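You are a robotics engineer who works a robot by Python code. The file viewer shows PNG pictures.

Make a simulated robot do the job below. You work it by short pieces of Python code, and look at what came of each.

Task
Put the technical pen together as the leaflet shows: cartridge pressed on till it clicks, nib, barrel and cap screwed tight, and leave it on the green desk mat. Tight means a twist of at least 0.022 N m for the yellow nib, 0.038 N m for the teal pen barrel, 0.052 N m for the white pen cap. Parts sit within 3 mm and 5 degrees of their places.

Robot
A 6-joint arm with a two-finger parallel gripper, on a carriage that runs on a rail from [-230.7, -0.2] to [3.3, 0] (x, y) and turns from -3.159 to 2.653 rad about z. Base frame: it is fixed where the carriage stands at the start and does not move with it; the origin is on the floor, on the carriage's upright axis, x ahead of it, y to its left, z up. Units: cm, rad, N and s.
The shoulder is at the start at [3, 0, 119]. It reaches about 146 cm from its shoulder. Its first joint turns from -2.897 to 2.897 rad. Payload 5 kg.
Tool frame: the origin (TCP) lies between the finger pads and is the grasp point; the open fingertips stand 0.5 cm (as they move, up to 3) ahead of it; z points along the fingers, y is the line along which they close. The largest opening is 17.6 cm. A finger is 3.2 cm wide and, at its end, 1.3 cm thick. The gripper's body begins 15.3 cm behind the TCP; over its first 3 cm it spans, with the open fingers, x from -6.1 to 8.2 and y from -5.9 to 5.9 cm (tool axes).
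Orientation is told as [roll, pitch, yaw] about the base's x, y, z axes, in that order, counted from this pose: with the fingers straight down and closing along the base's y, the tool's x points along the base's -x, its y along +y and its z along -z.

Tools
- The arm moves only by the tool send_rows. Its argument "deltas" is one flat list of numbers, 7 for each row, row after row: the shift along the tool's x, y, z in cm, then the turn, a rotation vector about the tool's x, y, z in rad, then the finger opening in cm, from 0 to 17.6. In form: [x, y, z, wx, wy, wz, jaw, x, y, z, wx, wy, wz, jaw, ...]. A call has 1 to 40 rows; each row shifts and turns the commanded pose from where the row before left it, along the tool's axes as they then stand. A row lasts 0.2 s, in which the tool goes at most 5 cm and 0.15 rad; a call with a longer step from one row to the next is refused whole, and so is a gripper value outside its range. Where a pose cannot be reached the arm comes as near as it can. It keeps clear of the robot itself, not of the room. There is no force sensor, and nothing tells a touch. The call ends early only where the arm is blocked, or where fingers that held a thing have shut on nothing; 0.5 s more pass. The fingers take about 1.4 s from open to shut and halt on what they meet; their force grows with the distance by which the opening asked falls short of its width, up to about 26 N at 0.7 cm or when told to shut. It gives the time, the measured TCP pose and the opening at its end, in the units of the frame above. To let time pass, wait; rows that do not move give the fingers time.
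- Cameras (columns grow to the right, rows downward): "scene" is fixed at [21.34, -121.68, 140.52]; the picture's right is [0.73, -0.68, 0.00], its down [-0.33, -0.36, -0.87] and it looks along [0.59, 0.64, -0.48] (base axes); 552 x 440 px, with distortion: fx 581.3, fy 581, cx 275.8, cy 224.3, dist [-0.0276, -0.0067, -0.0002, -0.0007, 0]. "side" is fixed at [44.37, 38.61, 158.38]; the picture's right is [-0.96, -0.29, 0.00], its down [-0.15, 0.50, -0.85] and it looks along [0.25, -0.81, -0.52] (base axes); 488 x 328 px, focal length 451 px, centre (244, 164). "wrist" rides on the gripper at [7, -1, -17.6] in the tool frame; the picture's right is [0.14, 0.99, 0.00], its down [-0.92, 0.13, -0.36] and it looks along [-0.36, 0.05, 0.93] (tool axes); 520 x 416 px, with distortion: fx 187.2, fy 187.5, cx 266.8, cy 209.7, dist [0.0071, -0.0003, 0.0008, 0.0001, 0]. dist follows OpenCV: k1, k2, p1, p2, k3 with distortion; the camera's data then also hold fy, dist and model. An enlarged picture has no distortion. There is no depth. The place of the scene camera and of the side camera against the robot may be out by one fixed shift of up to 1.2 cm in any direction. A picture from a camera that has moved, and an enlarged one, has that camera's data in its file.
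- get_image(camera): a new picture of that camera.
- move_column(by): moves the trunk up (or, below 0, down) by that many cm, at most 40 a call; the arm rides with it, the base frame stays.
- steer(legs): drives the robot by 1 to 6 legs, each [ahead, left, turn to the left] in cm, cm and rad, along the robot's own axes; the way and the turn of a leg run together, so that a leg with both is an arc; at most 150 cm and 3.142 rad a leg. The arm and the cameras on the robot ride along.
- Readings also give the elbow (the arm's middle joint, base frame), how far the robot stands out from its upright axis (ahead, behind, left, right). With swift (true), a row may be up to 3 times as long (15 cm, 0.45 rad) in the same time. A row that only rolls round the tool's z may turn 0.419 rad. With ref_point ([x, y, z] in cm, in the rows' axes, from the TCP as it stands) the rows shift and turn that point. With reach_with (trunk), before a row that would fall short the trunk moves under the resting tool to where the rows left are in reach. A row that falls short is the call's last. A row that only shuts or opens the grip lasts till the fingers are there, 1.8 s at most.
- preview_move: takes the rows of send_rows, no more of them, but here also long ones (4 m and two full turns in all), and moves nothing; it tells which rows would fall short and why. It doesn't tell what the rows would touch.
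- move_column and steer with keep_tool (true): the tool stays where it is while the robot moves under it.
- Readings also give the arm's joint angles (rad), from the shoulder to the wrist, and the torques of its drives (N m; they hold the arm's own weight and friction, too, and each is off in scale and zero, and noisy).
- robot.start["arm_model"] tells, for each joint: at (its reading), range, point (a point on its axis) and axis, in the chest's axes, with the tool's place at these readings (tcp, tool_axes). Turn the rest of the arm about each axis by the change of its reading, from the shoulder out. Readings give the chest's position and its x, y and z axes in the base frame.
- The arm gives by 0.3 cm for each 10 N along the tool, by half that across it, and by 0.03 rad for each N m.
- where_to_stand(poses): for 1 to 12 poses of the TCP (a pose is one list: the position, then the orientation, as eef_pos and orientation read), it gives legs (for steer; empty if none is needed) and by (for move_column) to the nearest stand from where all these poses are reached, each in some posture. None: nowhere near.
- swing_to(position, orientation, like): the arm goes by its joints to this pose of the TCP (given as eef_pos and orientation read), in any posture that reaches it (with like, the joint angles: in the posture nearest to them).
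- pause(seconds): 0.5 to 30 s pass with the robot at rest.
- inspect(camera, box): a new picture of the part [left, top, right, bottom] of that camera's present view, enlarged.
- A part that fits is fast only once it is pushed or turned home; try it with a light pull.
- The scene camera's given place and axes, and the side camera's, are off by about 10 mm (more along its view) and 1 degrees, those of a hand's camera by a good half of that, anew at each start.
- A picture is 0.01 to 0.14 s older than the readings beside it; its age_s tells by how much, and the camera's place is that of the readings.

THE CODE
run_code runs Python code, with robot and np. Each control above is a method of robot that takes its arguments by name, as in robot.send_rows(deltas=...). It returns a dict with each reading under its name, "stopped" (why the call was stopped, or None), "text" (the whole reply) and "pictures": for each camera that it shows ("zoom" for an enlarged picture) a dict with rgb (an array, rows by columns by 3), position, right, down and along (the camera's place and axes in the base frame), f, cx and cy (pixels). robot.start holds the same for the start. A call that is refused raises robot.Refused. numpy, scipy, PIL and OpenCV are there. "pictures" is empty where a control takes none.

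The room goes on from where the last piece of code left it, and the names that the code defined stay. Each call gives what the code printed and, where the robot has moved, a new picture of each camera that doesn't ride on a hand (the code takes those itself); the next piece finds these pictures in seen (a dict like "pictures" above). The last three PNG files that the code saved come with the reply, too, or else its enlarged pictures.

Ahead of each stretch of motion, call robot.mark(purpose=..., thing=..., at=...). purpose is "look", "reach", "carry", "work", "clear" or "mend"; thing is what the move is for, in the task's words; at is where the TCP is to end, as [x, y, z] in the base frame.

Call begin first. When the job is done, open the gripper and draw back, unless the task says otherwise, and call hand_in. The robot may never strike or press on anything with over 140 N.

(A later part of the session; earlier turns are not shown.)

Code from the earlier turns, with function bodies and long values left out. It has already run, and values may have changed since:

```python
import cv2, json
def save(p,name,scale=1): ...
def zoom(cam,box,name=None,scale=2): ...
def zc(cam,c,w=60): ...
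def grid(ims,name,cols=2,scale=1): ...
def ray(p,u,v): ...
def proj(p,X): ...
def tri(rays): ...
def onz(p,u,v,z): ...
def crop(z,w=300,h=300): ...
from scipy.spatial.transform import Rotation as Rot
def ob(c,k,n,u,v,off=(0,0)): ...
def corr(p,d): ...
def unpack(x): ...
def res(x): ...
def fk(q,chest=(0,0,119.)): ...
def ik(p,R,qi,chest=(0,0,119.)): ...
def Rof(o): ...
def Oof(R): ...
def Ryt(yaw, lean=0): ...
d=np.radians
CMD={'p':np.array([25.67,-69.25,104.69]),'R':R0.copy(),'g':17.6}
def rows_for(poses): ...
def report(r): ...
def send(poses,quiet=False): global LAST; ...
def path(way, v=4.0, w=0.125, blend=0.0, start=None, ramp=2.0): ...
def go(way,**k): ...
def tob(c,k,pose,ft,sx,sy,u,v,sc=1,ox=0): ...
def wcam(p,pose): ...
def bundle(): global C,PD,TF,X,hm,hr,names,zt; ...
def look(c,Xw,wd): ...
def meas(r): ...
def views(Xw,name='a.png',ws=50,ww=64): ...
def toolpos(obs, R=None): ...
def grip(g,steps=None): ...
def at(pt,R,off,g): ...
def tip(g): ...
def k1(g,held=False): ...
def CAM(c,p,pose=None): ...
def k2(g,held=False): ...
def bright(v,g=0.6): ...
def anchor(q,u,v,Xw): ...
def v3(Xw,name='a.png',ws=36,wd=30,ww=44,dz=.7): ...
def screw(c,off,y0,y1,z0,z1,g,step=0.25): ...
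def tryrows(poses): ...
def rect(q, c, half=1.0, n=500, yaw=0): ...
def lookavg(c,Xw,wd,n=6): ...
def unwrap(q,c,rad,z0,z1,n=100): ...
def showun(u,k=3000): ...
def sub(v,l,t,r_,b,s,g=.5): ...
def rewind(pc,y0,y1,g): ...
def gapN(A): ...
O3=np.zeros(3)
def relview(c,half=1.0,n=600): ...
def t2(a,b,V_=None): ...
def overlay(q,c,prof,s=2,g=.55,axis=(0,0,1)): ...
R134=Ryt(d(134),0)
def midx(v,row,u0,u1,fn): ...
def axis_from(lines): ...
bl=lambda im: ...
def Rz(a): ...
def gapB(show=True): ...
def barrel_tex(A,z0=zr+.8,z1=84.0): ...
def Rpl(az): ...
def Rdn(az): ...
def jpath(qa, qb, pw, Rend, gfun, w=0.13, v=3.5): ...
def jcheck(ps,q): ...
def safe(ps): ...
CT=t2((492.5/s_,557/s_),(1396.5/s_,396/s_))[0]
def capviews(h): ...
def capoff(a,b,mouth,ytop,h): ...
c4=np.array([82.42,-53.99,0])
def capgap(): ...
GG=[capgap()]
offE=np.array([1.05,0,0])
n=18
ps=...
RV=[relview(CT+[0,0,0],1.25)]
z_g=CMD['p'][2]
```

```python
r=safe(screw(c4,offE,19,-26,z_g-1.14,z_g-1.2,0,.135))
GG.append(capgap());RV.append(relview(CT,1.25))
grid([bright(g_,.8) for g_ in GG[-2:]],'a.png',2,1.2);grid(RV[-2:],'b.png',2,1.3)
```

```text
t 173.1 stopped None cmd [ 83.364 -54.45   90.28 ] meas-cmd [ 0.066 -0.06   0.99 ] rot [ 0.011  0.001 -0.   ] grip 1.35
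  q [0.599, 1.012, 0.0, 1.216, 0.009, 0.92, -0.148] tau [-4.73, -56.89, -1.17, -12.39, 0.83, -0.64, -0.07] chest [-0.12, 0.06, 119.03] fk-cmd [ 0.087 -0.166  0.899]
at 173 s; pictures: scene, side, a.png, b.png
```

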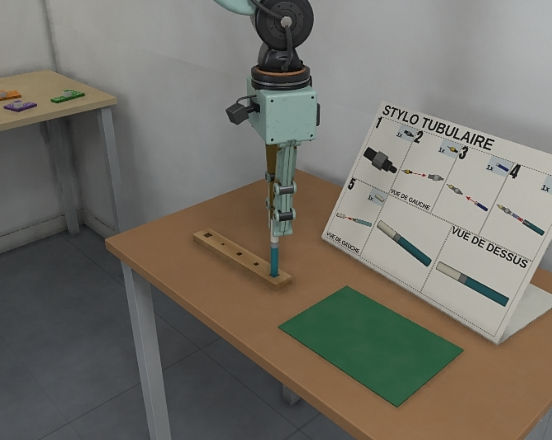

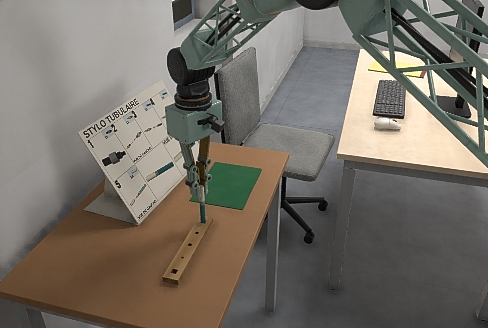

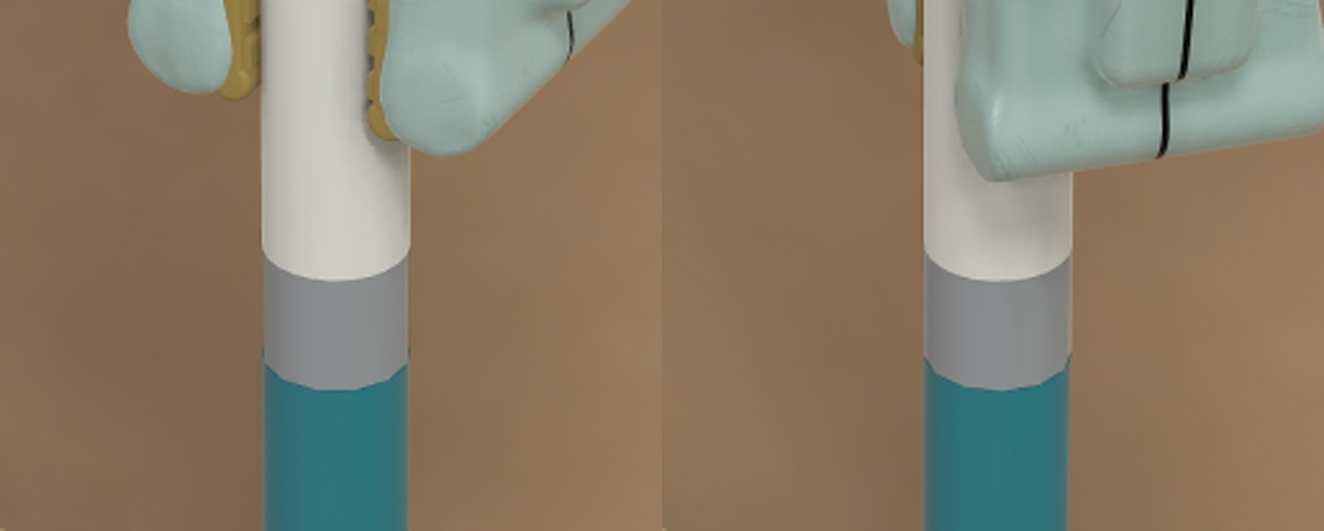

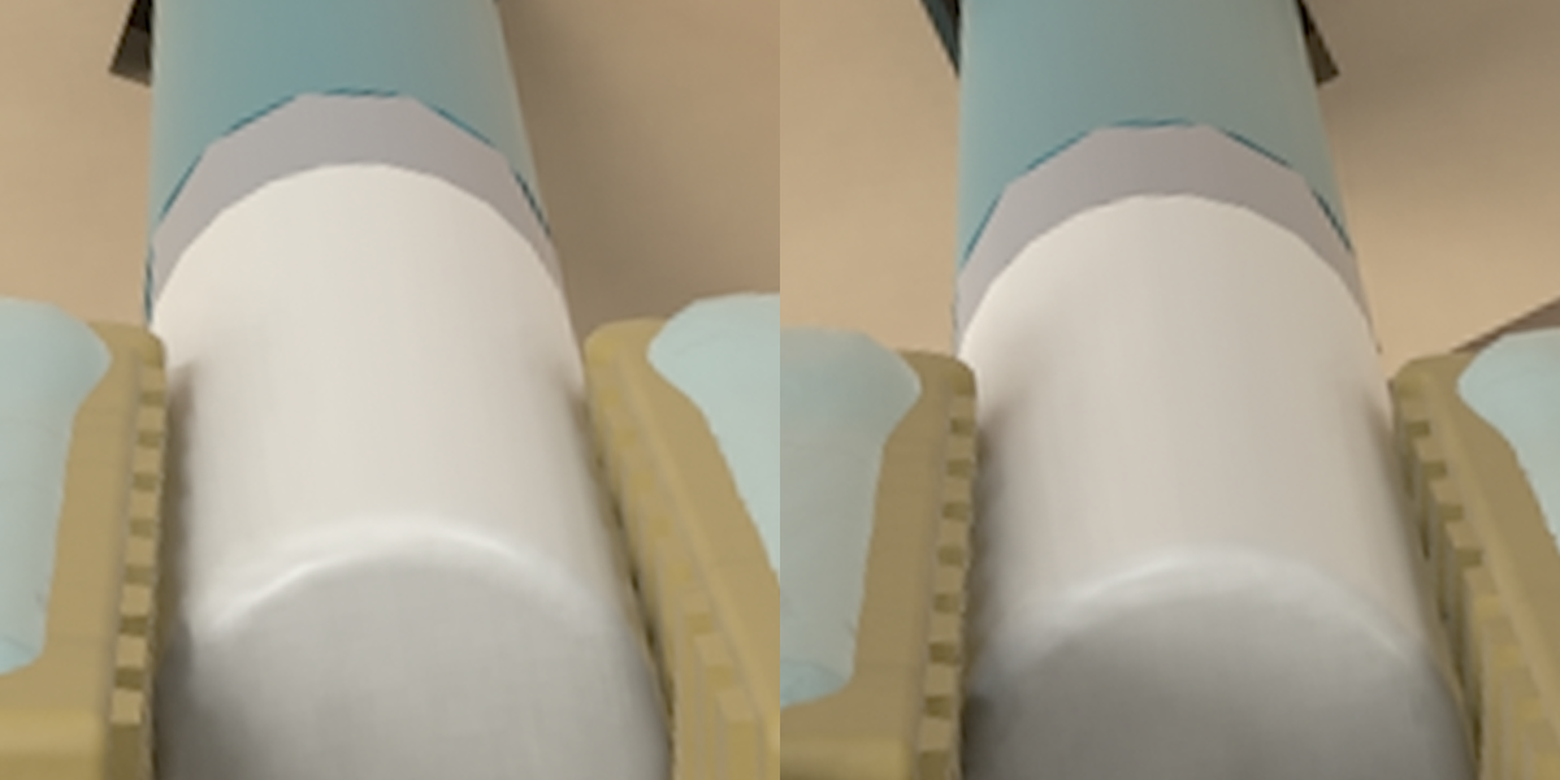

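```python
r=safe([at(c4+[0,0,z_g-1.48],Ryt(d(-26),0),offE,0),at(c4+[0,0,z_g-1.75],Ryt(d(-26),0),offE,0)])
if not r['stopped'] and 'out of reach' not in r['text']:
    r=safe(screw(c4,offE,-26,-51,z_g-1.75,z_g-1.8,0,.11))
GG.append(capgap());RV.append(relview(CT,1.25))
grid([bright(g_,.8) for g_ in GG[-2:]],'a.png',2,1.2);grid(RV[-2:],'b.png',2,1.3)
```

```text
t 173.9 stopped None cmd [ 83.364 -54.45   89.73 ] meas-cmd [ 0.176 -0.15   0.75 ] rot [ 0.01  -0.    -0.005] grip 1.28
  q [0.599, 1.019, 0.0, 1.216, 0.01, 0.913, -0.147] tau [-3.29, -60.09, -1.89, -13.63, 0.65, -0.16, 0.13] chest [-0.09, 0.06, 119.03] fk-cmd [ 0.131 -0.166  0.767]
t 175.2 stopped None cmd [ 83.081 -54.806  89.68 ] meas-cmd [-0.011 -0.044  0.77 ] rot [ 0.007 -0.005 -0.002] grip 1.31
  q [0.604, 1.014, 0.0, 1.23, 0.01, 0.895, 0.281] tau [-4.89, -62.27, -1.3, -14.94, 0.77, -0.18, -0.04] chest [-0.09, 0.06, 119.03] fk-cmd [ 0.07  -0.167  0.747]
at 175 s; pictures: scene, side, a.png, b.png
```

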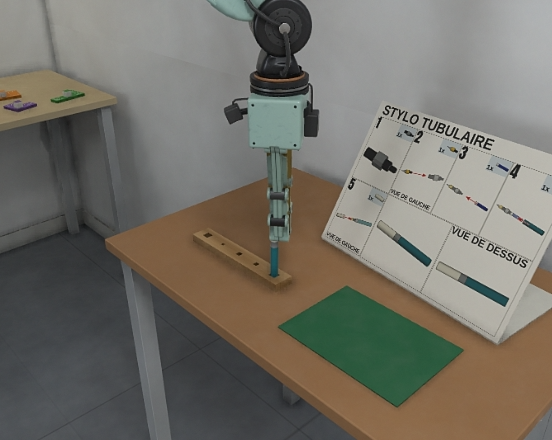

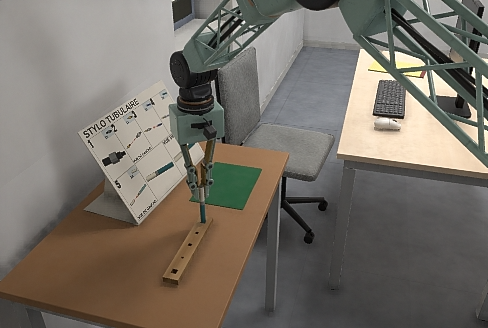

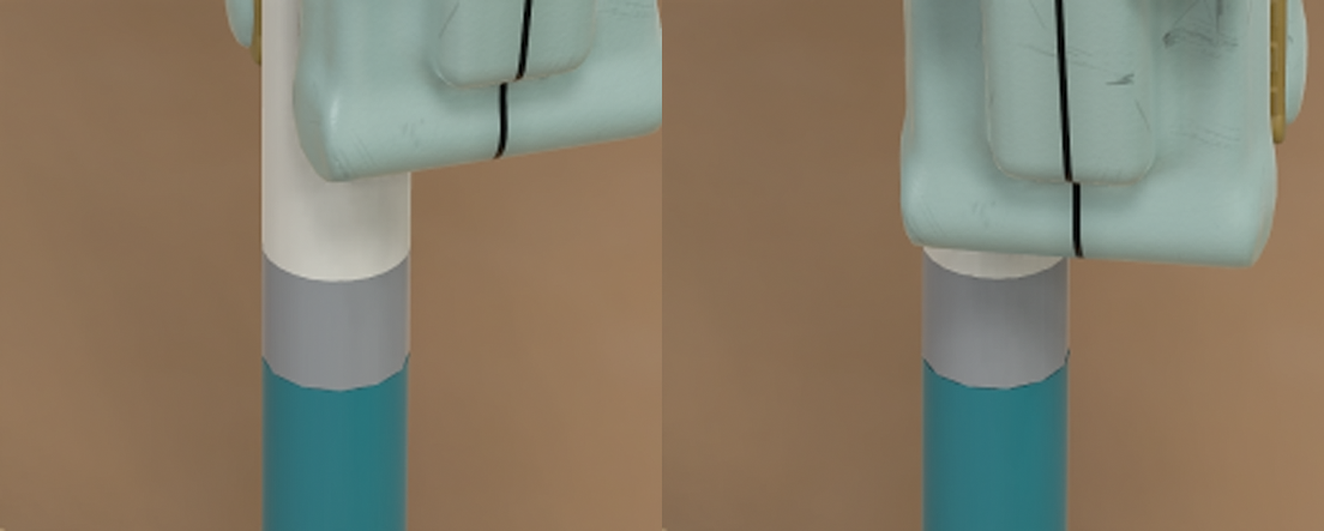

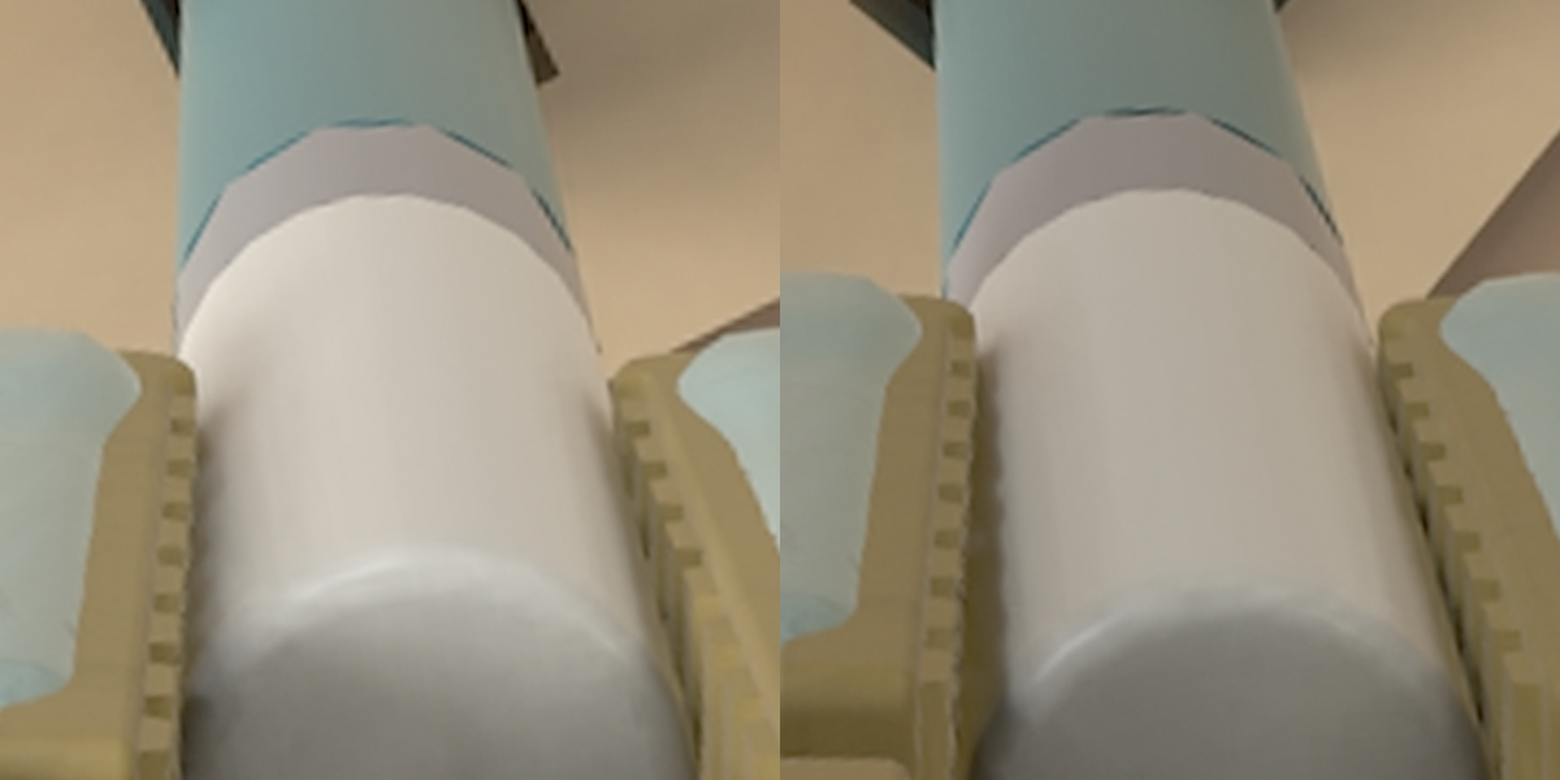

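```python
def rackview(): return lookavg('scene',[82.4,-54,79.6],40,3)
RK=[rackview()]
offW=np.array([1.05,0,11.44])
def wpose(yaw,tilt,dz=-.36): 
    return at([c4[0],c4[1],79.0+dz],Rot.from_rotvec([0,d(tilt),0]).as_matrix()@Ryt(d(yaw),0),offW,0)
def toolview():
    p,R=meas(LAST);q=lookavg('wrist',p+R@[1.05,0,4.2],40,3)
    q=dict(q);q['position']=R.T@(q['position']-p)*[1,-1,-1]
    for k in('right','down','along'): q[k]=(R.T@q[k])*[1,-1,-1]
    return rect(q,[1.05,0,-4.7],1.0,600)
TV=[toolview()]
robot.mark(purpose='work',thing='white pen cap',at=list(wpose(-100,4.5)[0]))
r=safe([wpose(-51,.6,-.45),wpose(-51,1.8),wpose(-51,3),wpose(-53,3.7),wpose(-58,4),wpose(-63,4)])
def wlook():
    TV.append(toolview());RK.append(rackview())
    grid(TV[-2:]+[bright(lookavg('side',[82.8,-54,85],60,1))],'a.png',3);grid([bright(k_,.8) for k_ in (RK[0],RK[-1])],'b.png',2,1.3)
wlook()
```

```text
t 176.6 stopped None cmd [ 83.694 -54.926  90.019] meas-cmd [0.026 0.076 0.481] rot [ 0.004 -0.001  0.003] grip 1.31
  q [0.585, 1.054, 0.0, 1.133, -0.04, 1.016, 0.531] tau [-2.58, -70.8, -1.77, -17.43, 0.69, -0.11, 0.14] chest [-0.07, 0.04, 119.03] fk-cmd [0.105 0.07  0.46 ]
at 177 s; pictures: scene, side, a.png, b.png
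```

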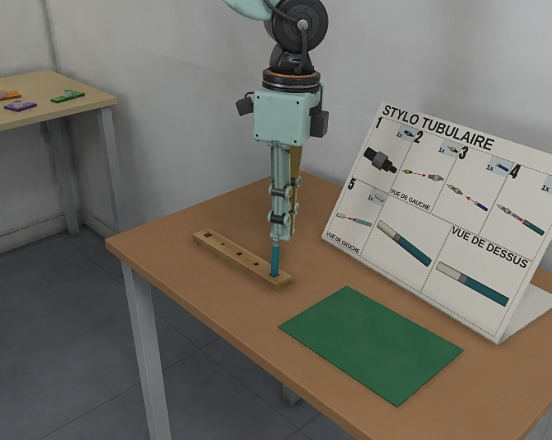

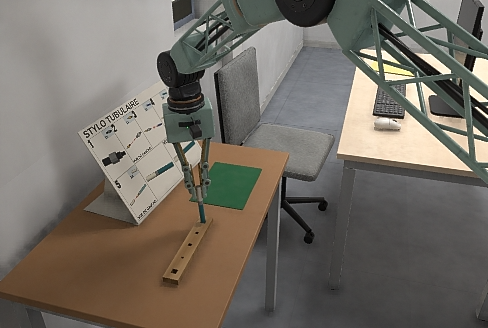

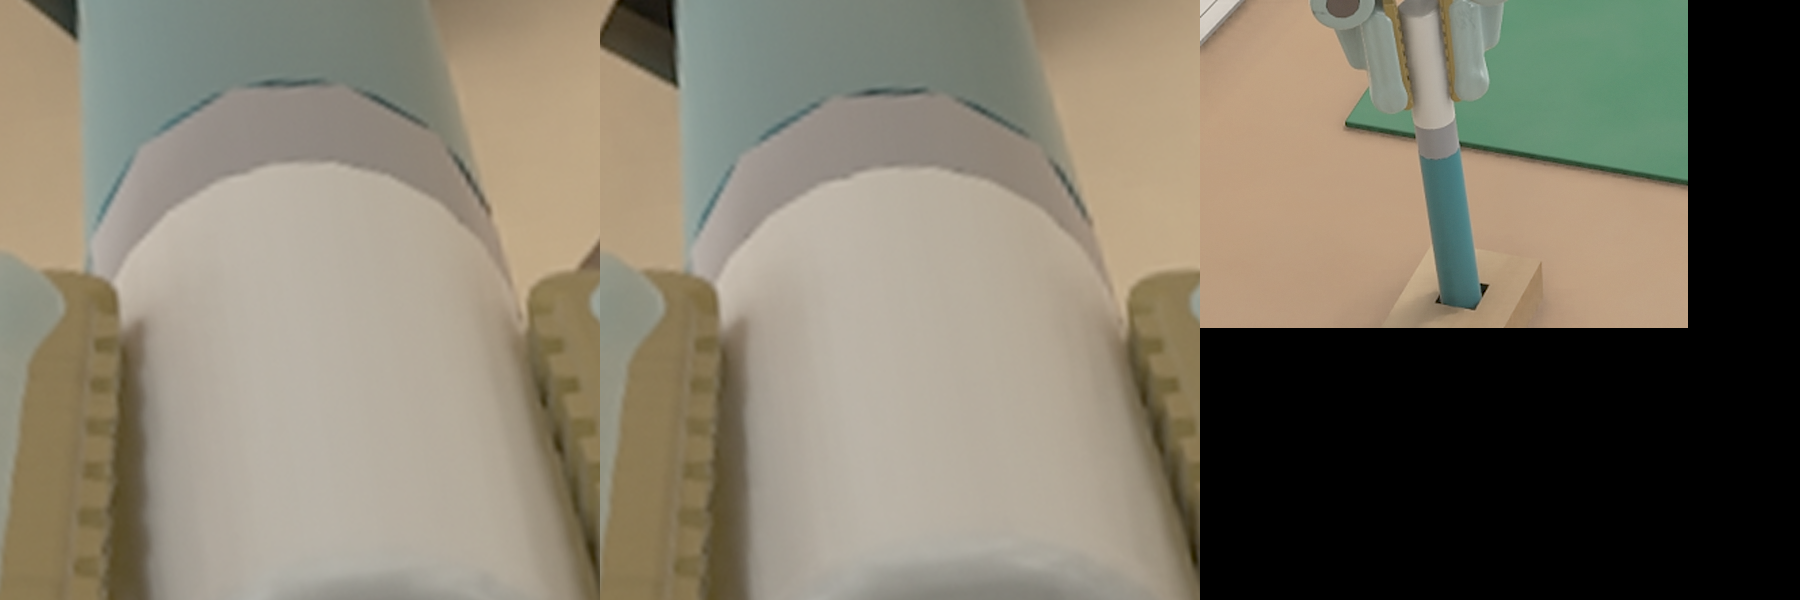

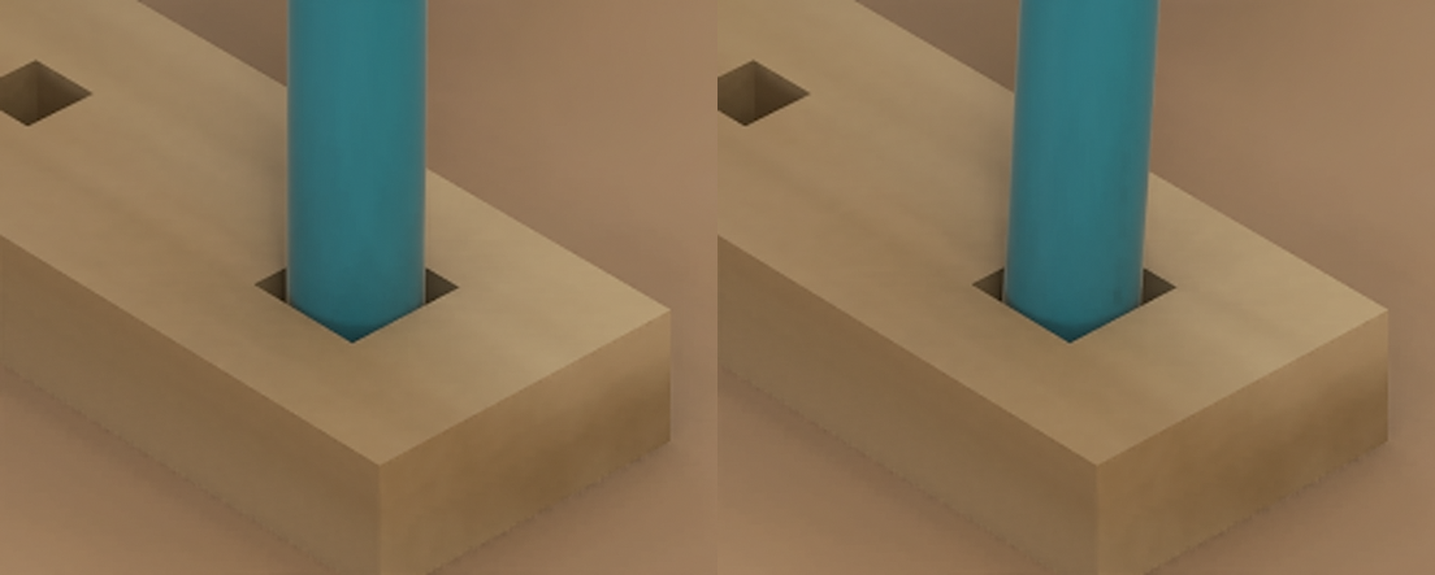

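```python
r=safe([wpose(-63,4.8,-.45),wpose(-64,5.5,-.5),wpose(-70,5.5,-.5),wpose(-76,5.5,-.5)])
wlook()
```

```text
t 178.0 stopped None cmd [ 83.769 -55.009  89.863] meas-cmd [ 0.161 -0.001  0.477] rot [ 0.005 -0.003 -0.005] grip 1.31
  q [0.581, 1.07, 0.0, 1.1, -0.054, 1.054, 0.777] tau [-2.61, -64.81, -1.41, -16.72, 0.22, -0.07, -0.09] chest [-0.08, 0.06, 119.03] fk-cmd [0.138 0.035 0.44 ]
at 178 s; pictures: scene, side, a.png, b.png
```

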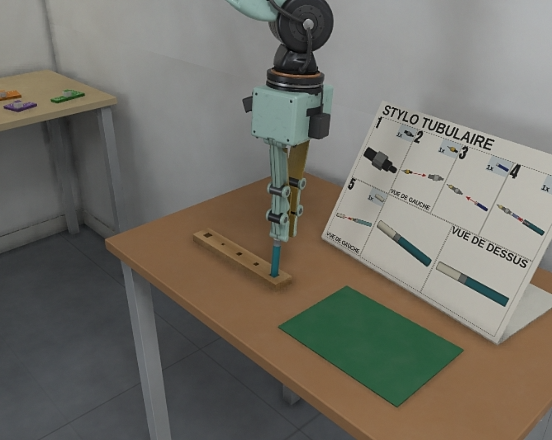

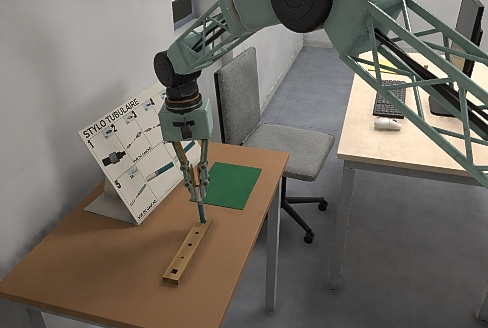

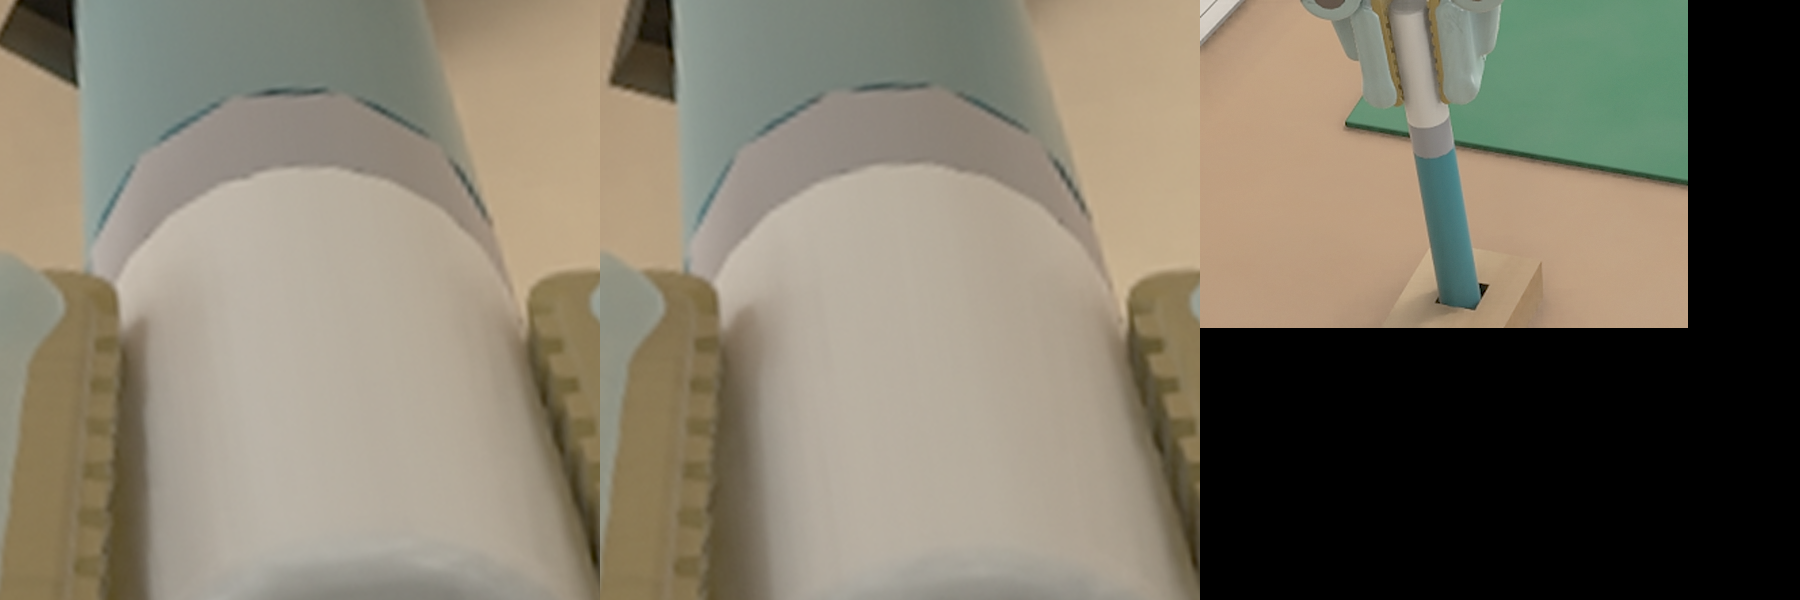

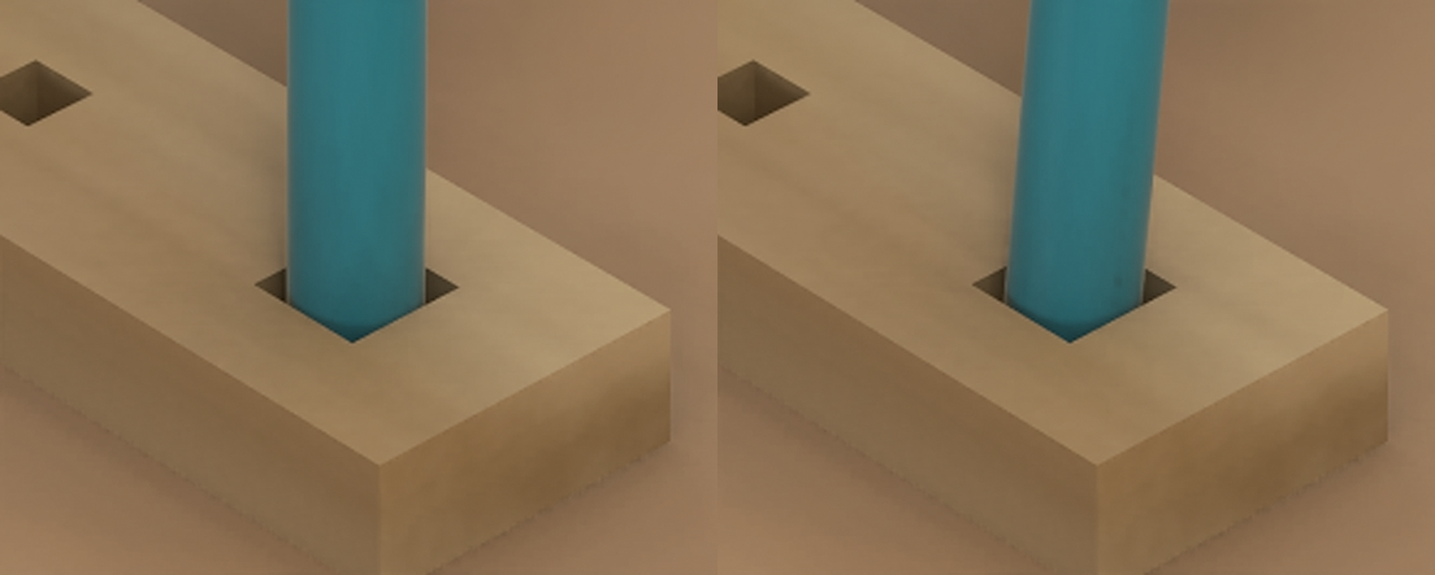

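```python
r=safe([wpose(-76,6.5,-.45),wpose(-77,7.5,-.45),wpose(-83,7.5,-.45),wpose(-89,7.5,-.45)])
wlook()
```

```text
t 179.2 stopped None cmd [ 83.931 -55.04   89.89 ] meas-cmd [-0.021 -0.     0.57 ] rot [ 0.004 -0.007 -0.001] grip 1.31
  q [0.574, 1.086, 0.0, 1.061, -0.073, 1.103, 1.016] tau [-4.45, -68.22, -1.82, -17.08, 0.46, -0.12, 0.08] chest [-0.09, 0.05, 119.03] fk-cmd [0.114 0.072 0.536]
at 179 s; pictures: scene, side, a.png, b.png
```

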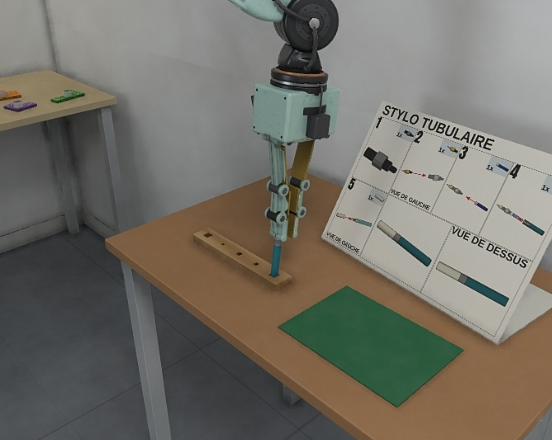

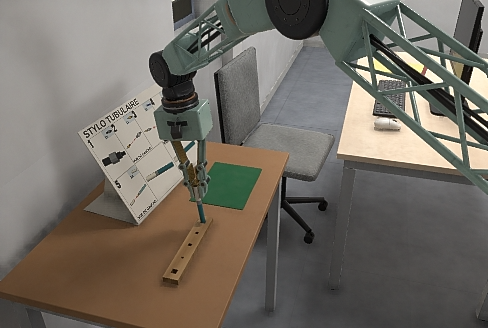

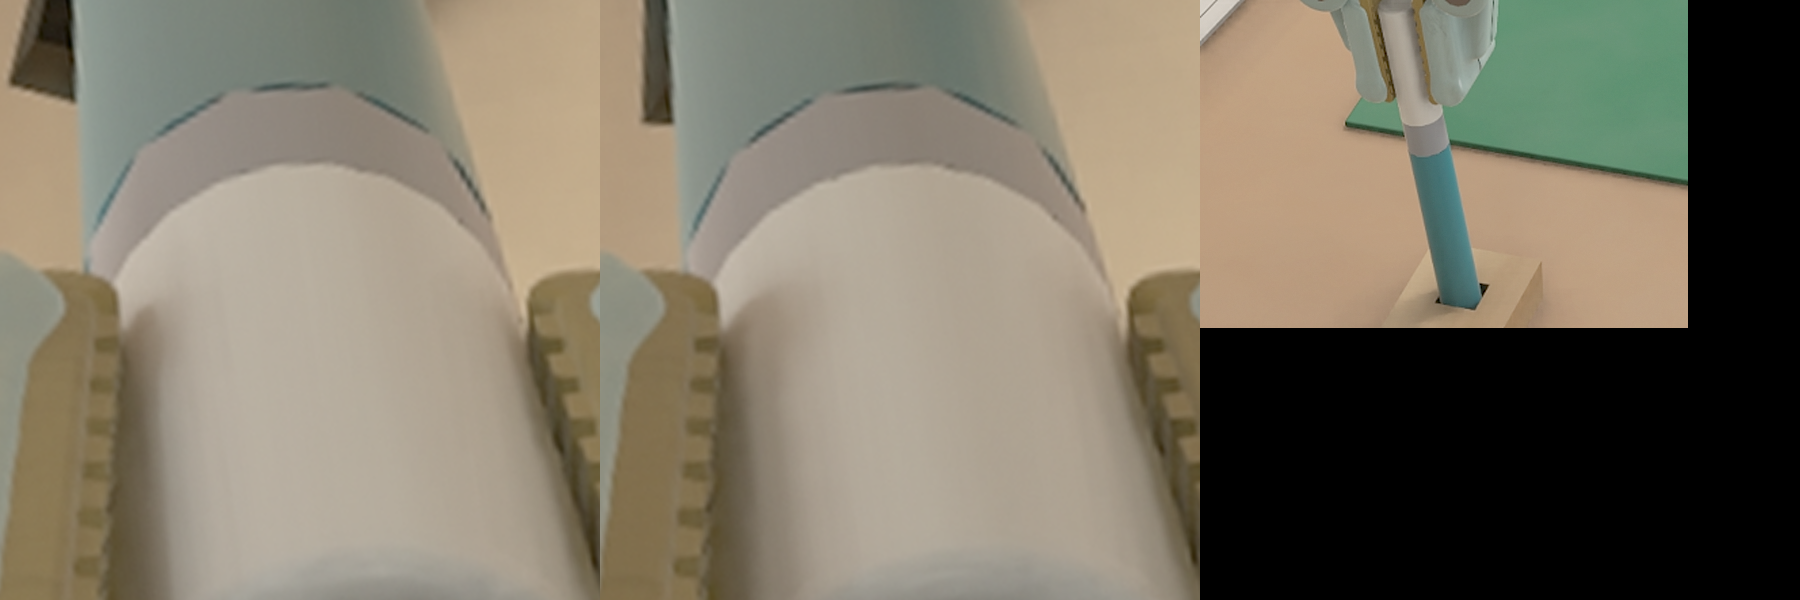

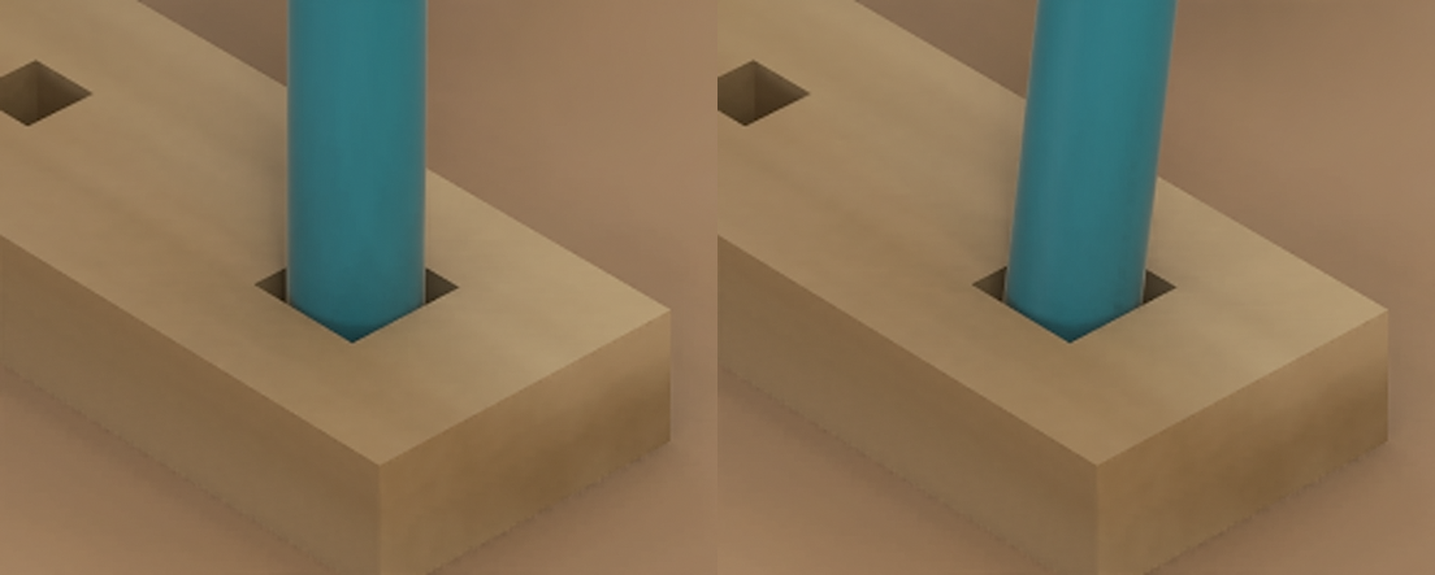

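```python
r=safe([wpose(-89,8.5,-.42),wpose(-90,9.5,-.42),wpose(-97,9.5,-.42),wpose(-104,9.5,-.42)])
wlook()
```

```text
t 180.5 stopped None cmd [ 84.058 -55.009  89.905] meas-cmd [ 0.082 -0.021  0.505] rot [ 0.006 -0.006 -0.002] grip 1.31
  q [0.569, 1.107, 0.0, 1.016, -0.089, 1.159, 1.29] tau [-4.63, -65.91, -1.93, -16.5, 0.79, -0.2, 0.3] chest [-0.08, 0.05, 119.03] fk-cmd [-0.019 -0.02   0.444]
at 180 s; pictures: scene, side, a.png, b.png
```

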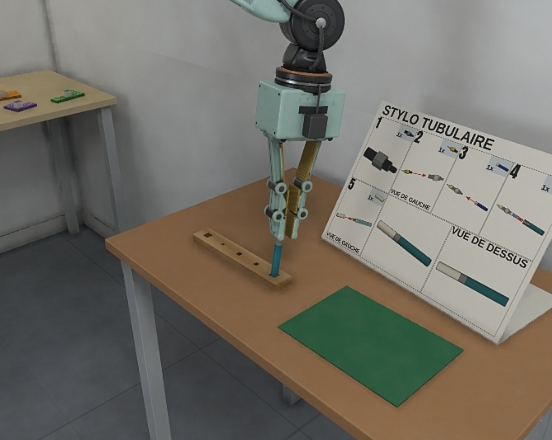

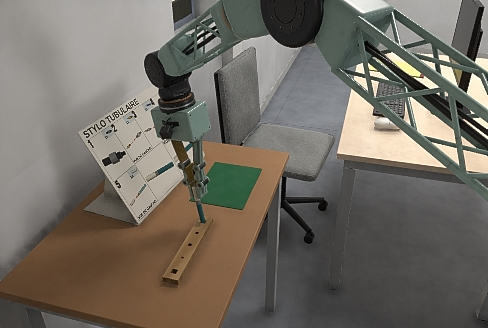

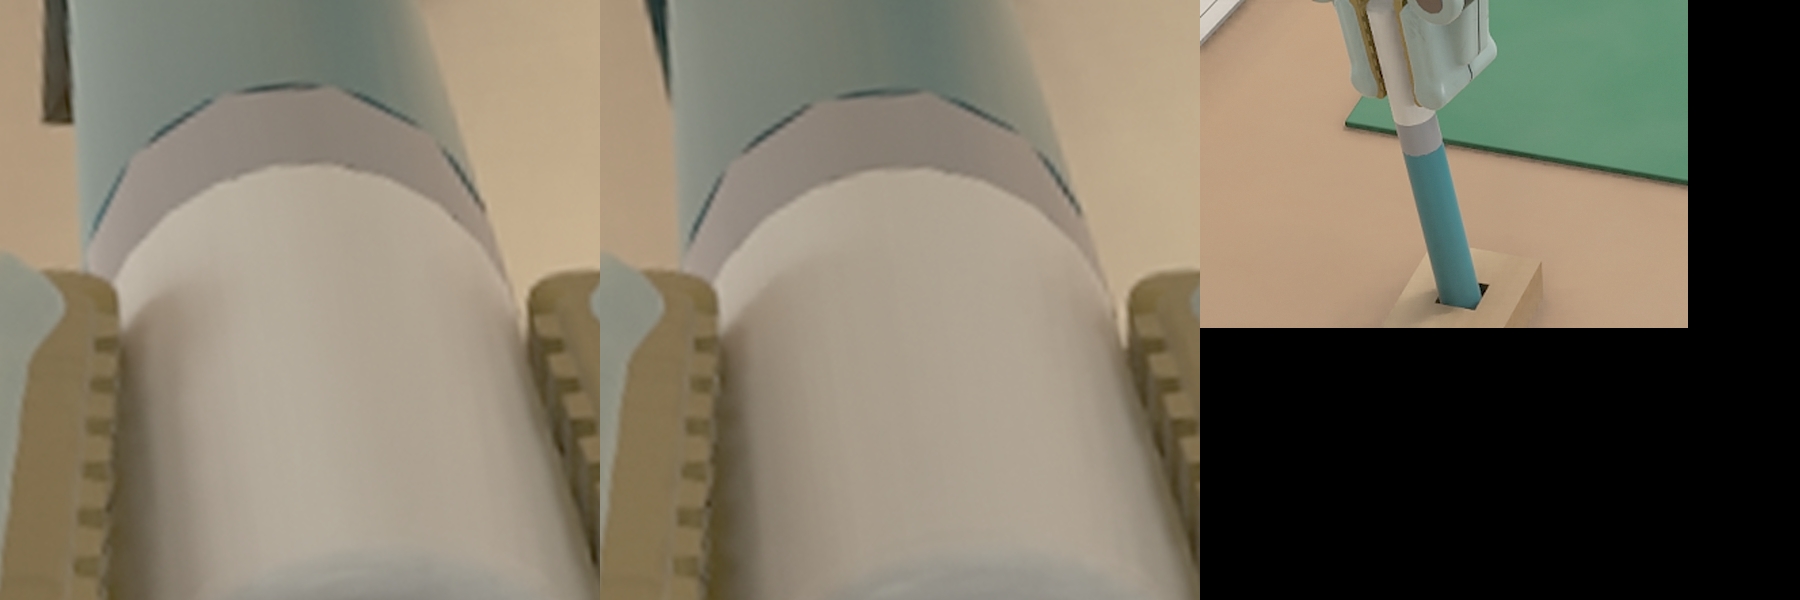

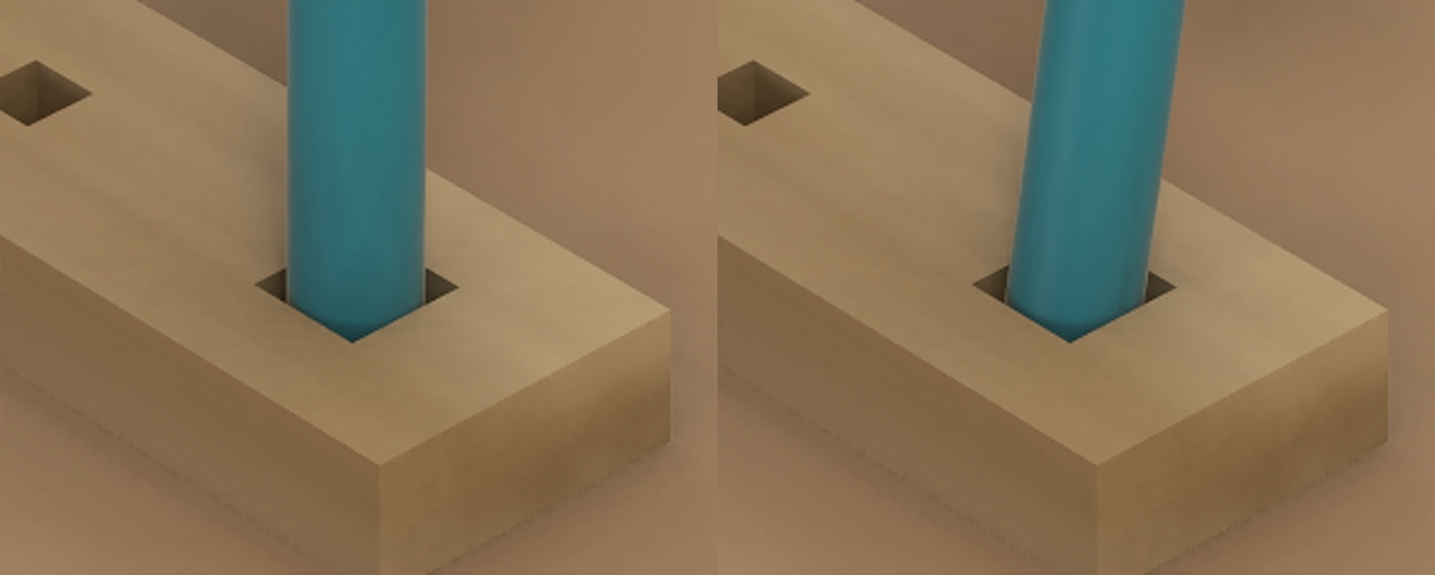

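```python
r=safe([wpose(-104,11,-.45),wpose(-104,12.3,-.47),wpose(-105,13,-.5),wpose(-112,13,-.5),wpose(-118,13,-.5),wpose(-124,13,-.5)])
wlook()
```

```text
t 182.3 stopped None cmd [ 84.421 -54.86   89.779] meas-cmd [0.119 0.    0.571] rot [ 0.008 -0.001 -0.   ] grip 1.31
  q [0.555, 1.155, 0.0, 0.911, -0.115, 1.276, 1.653] tau [-4.08, -67.39, -3.27, -15.36, 0.65, -0.72, 0.14] chest [-0.08, 0.06, 119.03] fk-cmd [0.154 0.002 0.528]
at 182 s; pictures: scene, side, a.png, b.png
```

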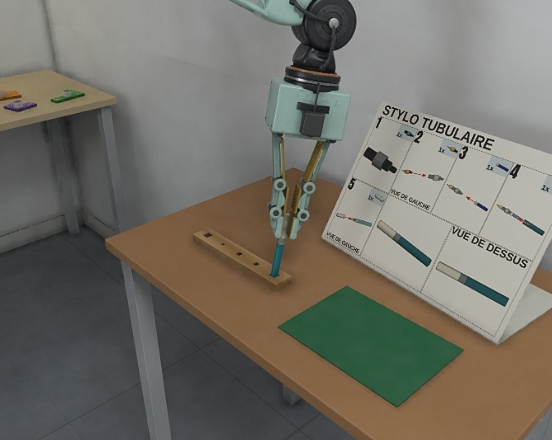

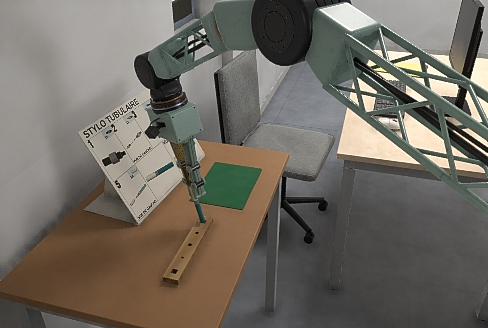

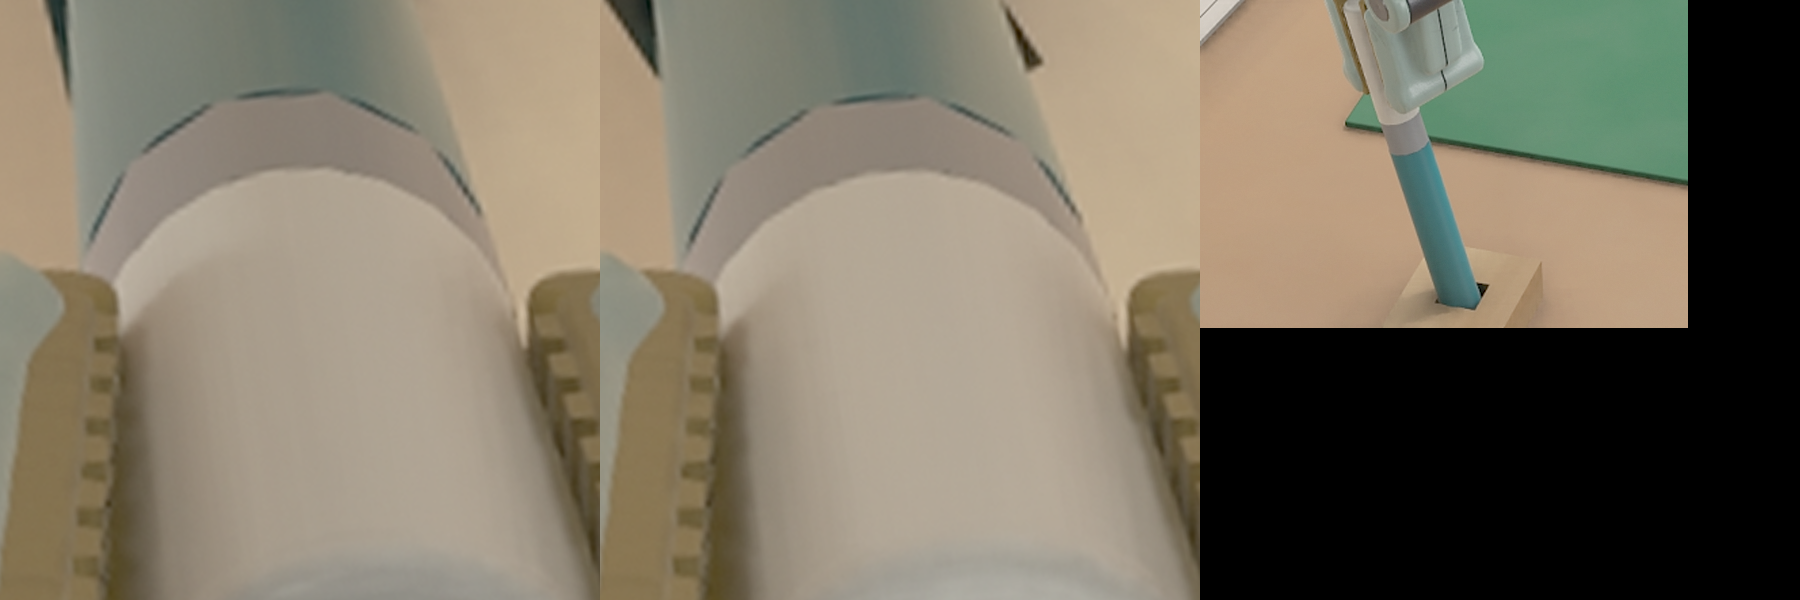

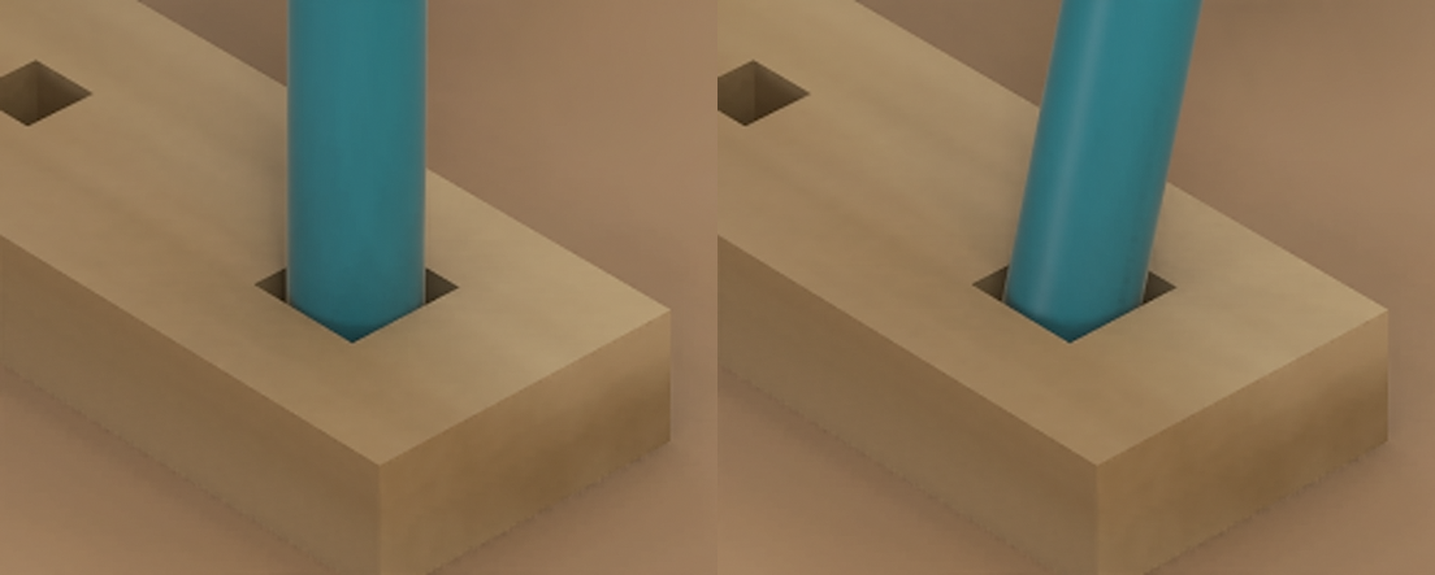

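```python
def tex2(A):
    im=A['rgb'].astype(np.float32);rows=np.arange(8,215)
    ed=[]
    for r_ in (12,100,190):
        te=im[r_,:,2]-im[r_,:,0]>15;u=int(np.nonzero(te)[0].mean());ed.append(midx(A,r_,u-80,u+80,bl))
    c=np.polyval(np.polyfit([12,100,190],[e[0] for e in ed],1),rows);w_=np.polyval(np.polyfit([12,100,190],[e[1] for e in ed],1),rows)/2
    th=d(np.arange(-72,72,.5))
    Uu=(c[:,None]+w_[:,None]*np.sin(th)-.5).astype(np.float32);Vv=(rows[:,None]+.53*w_[:,None]*np.cos(th)).astype(np.float32)
    t=cv2.remap(im[...,1:].mean(2),Uu,Vv,cv2.INTER_LINEAR)
    return np.log(t)
TX=np.array([tex2(A) for A in RK])
HP=[cv2.GaussianBlur(t-cv2.GaussianBlur(t,(0,0),12),(0,0),1.2) for t in TX]
HP=[h-h.mean(0) for h in HP]
grid([showun(h,7000) for h in HP],'a.png',2,2.6)
A=lookavg('scene',CT+[1.6,0,-1.5],44,3);grid([bright(A,.8)],'b.png',1,1.8)
```

```text
at 182 s; pictures: a.png, b.png
```

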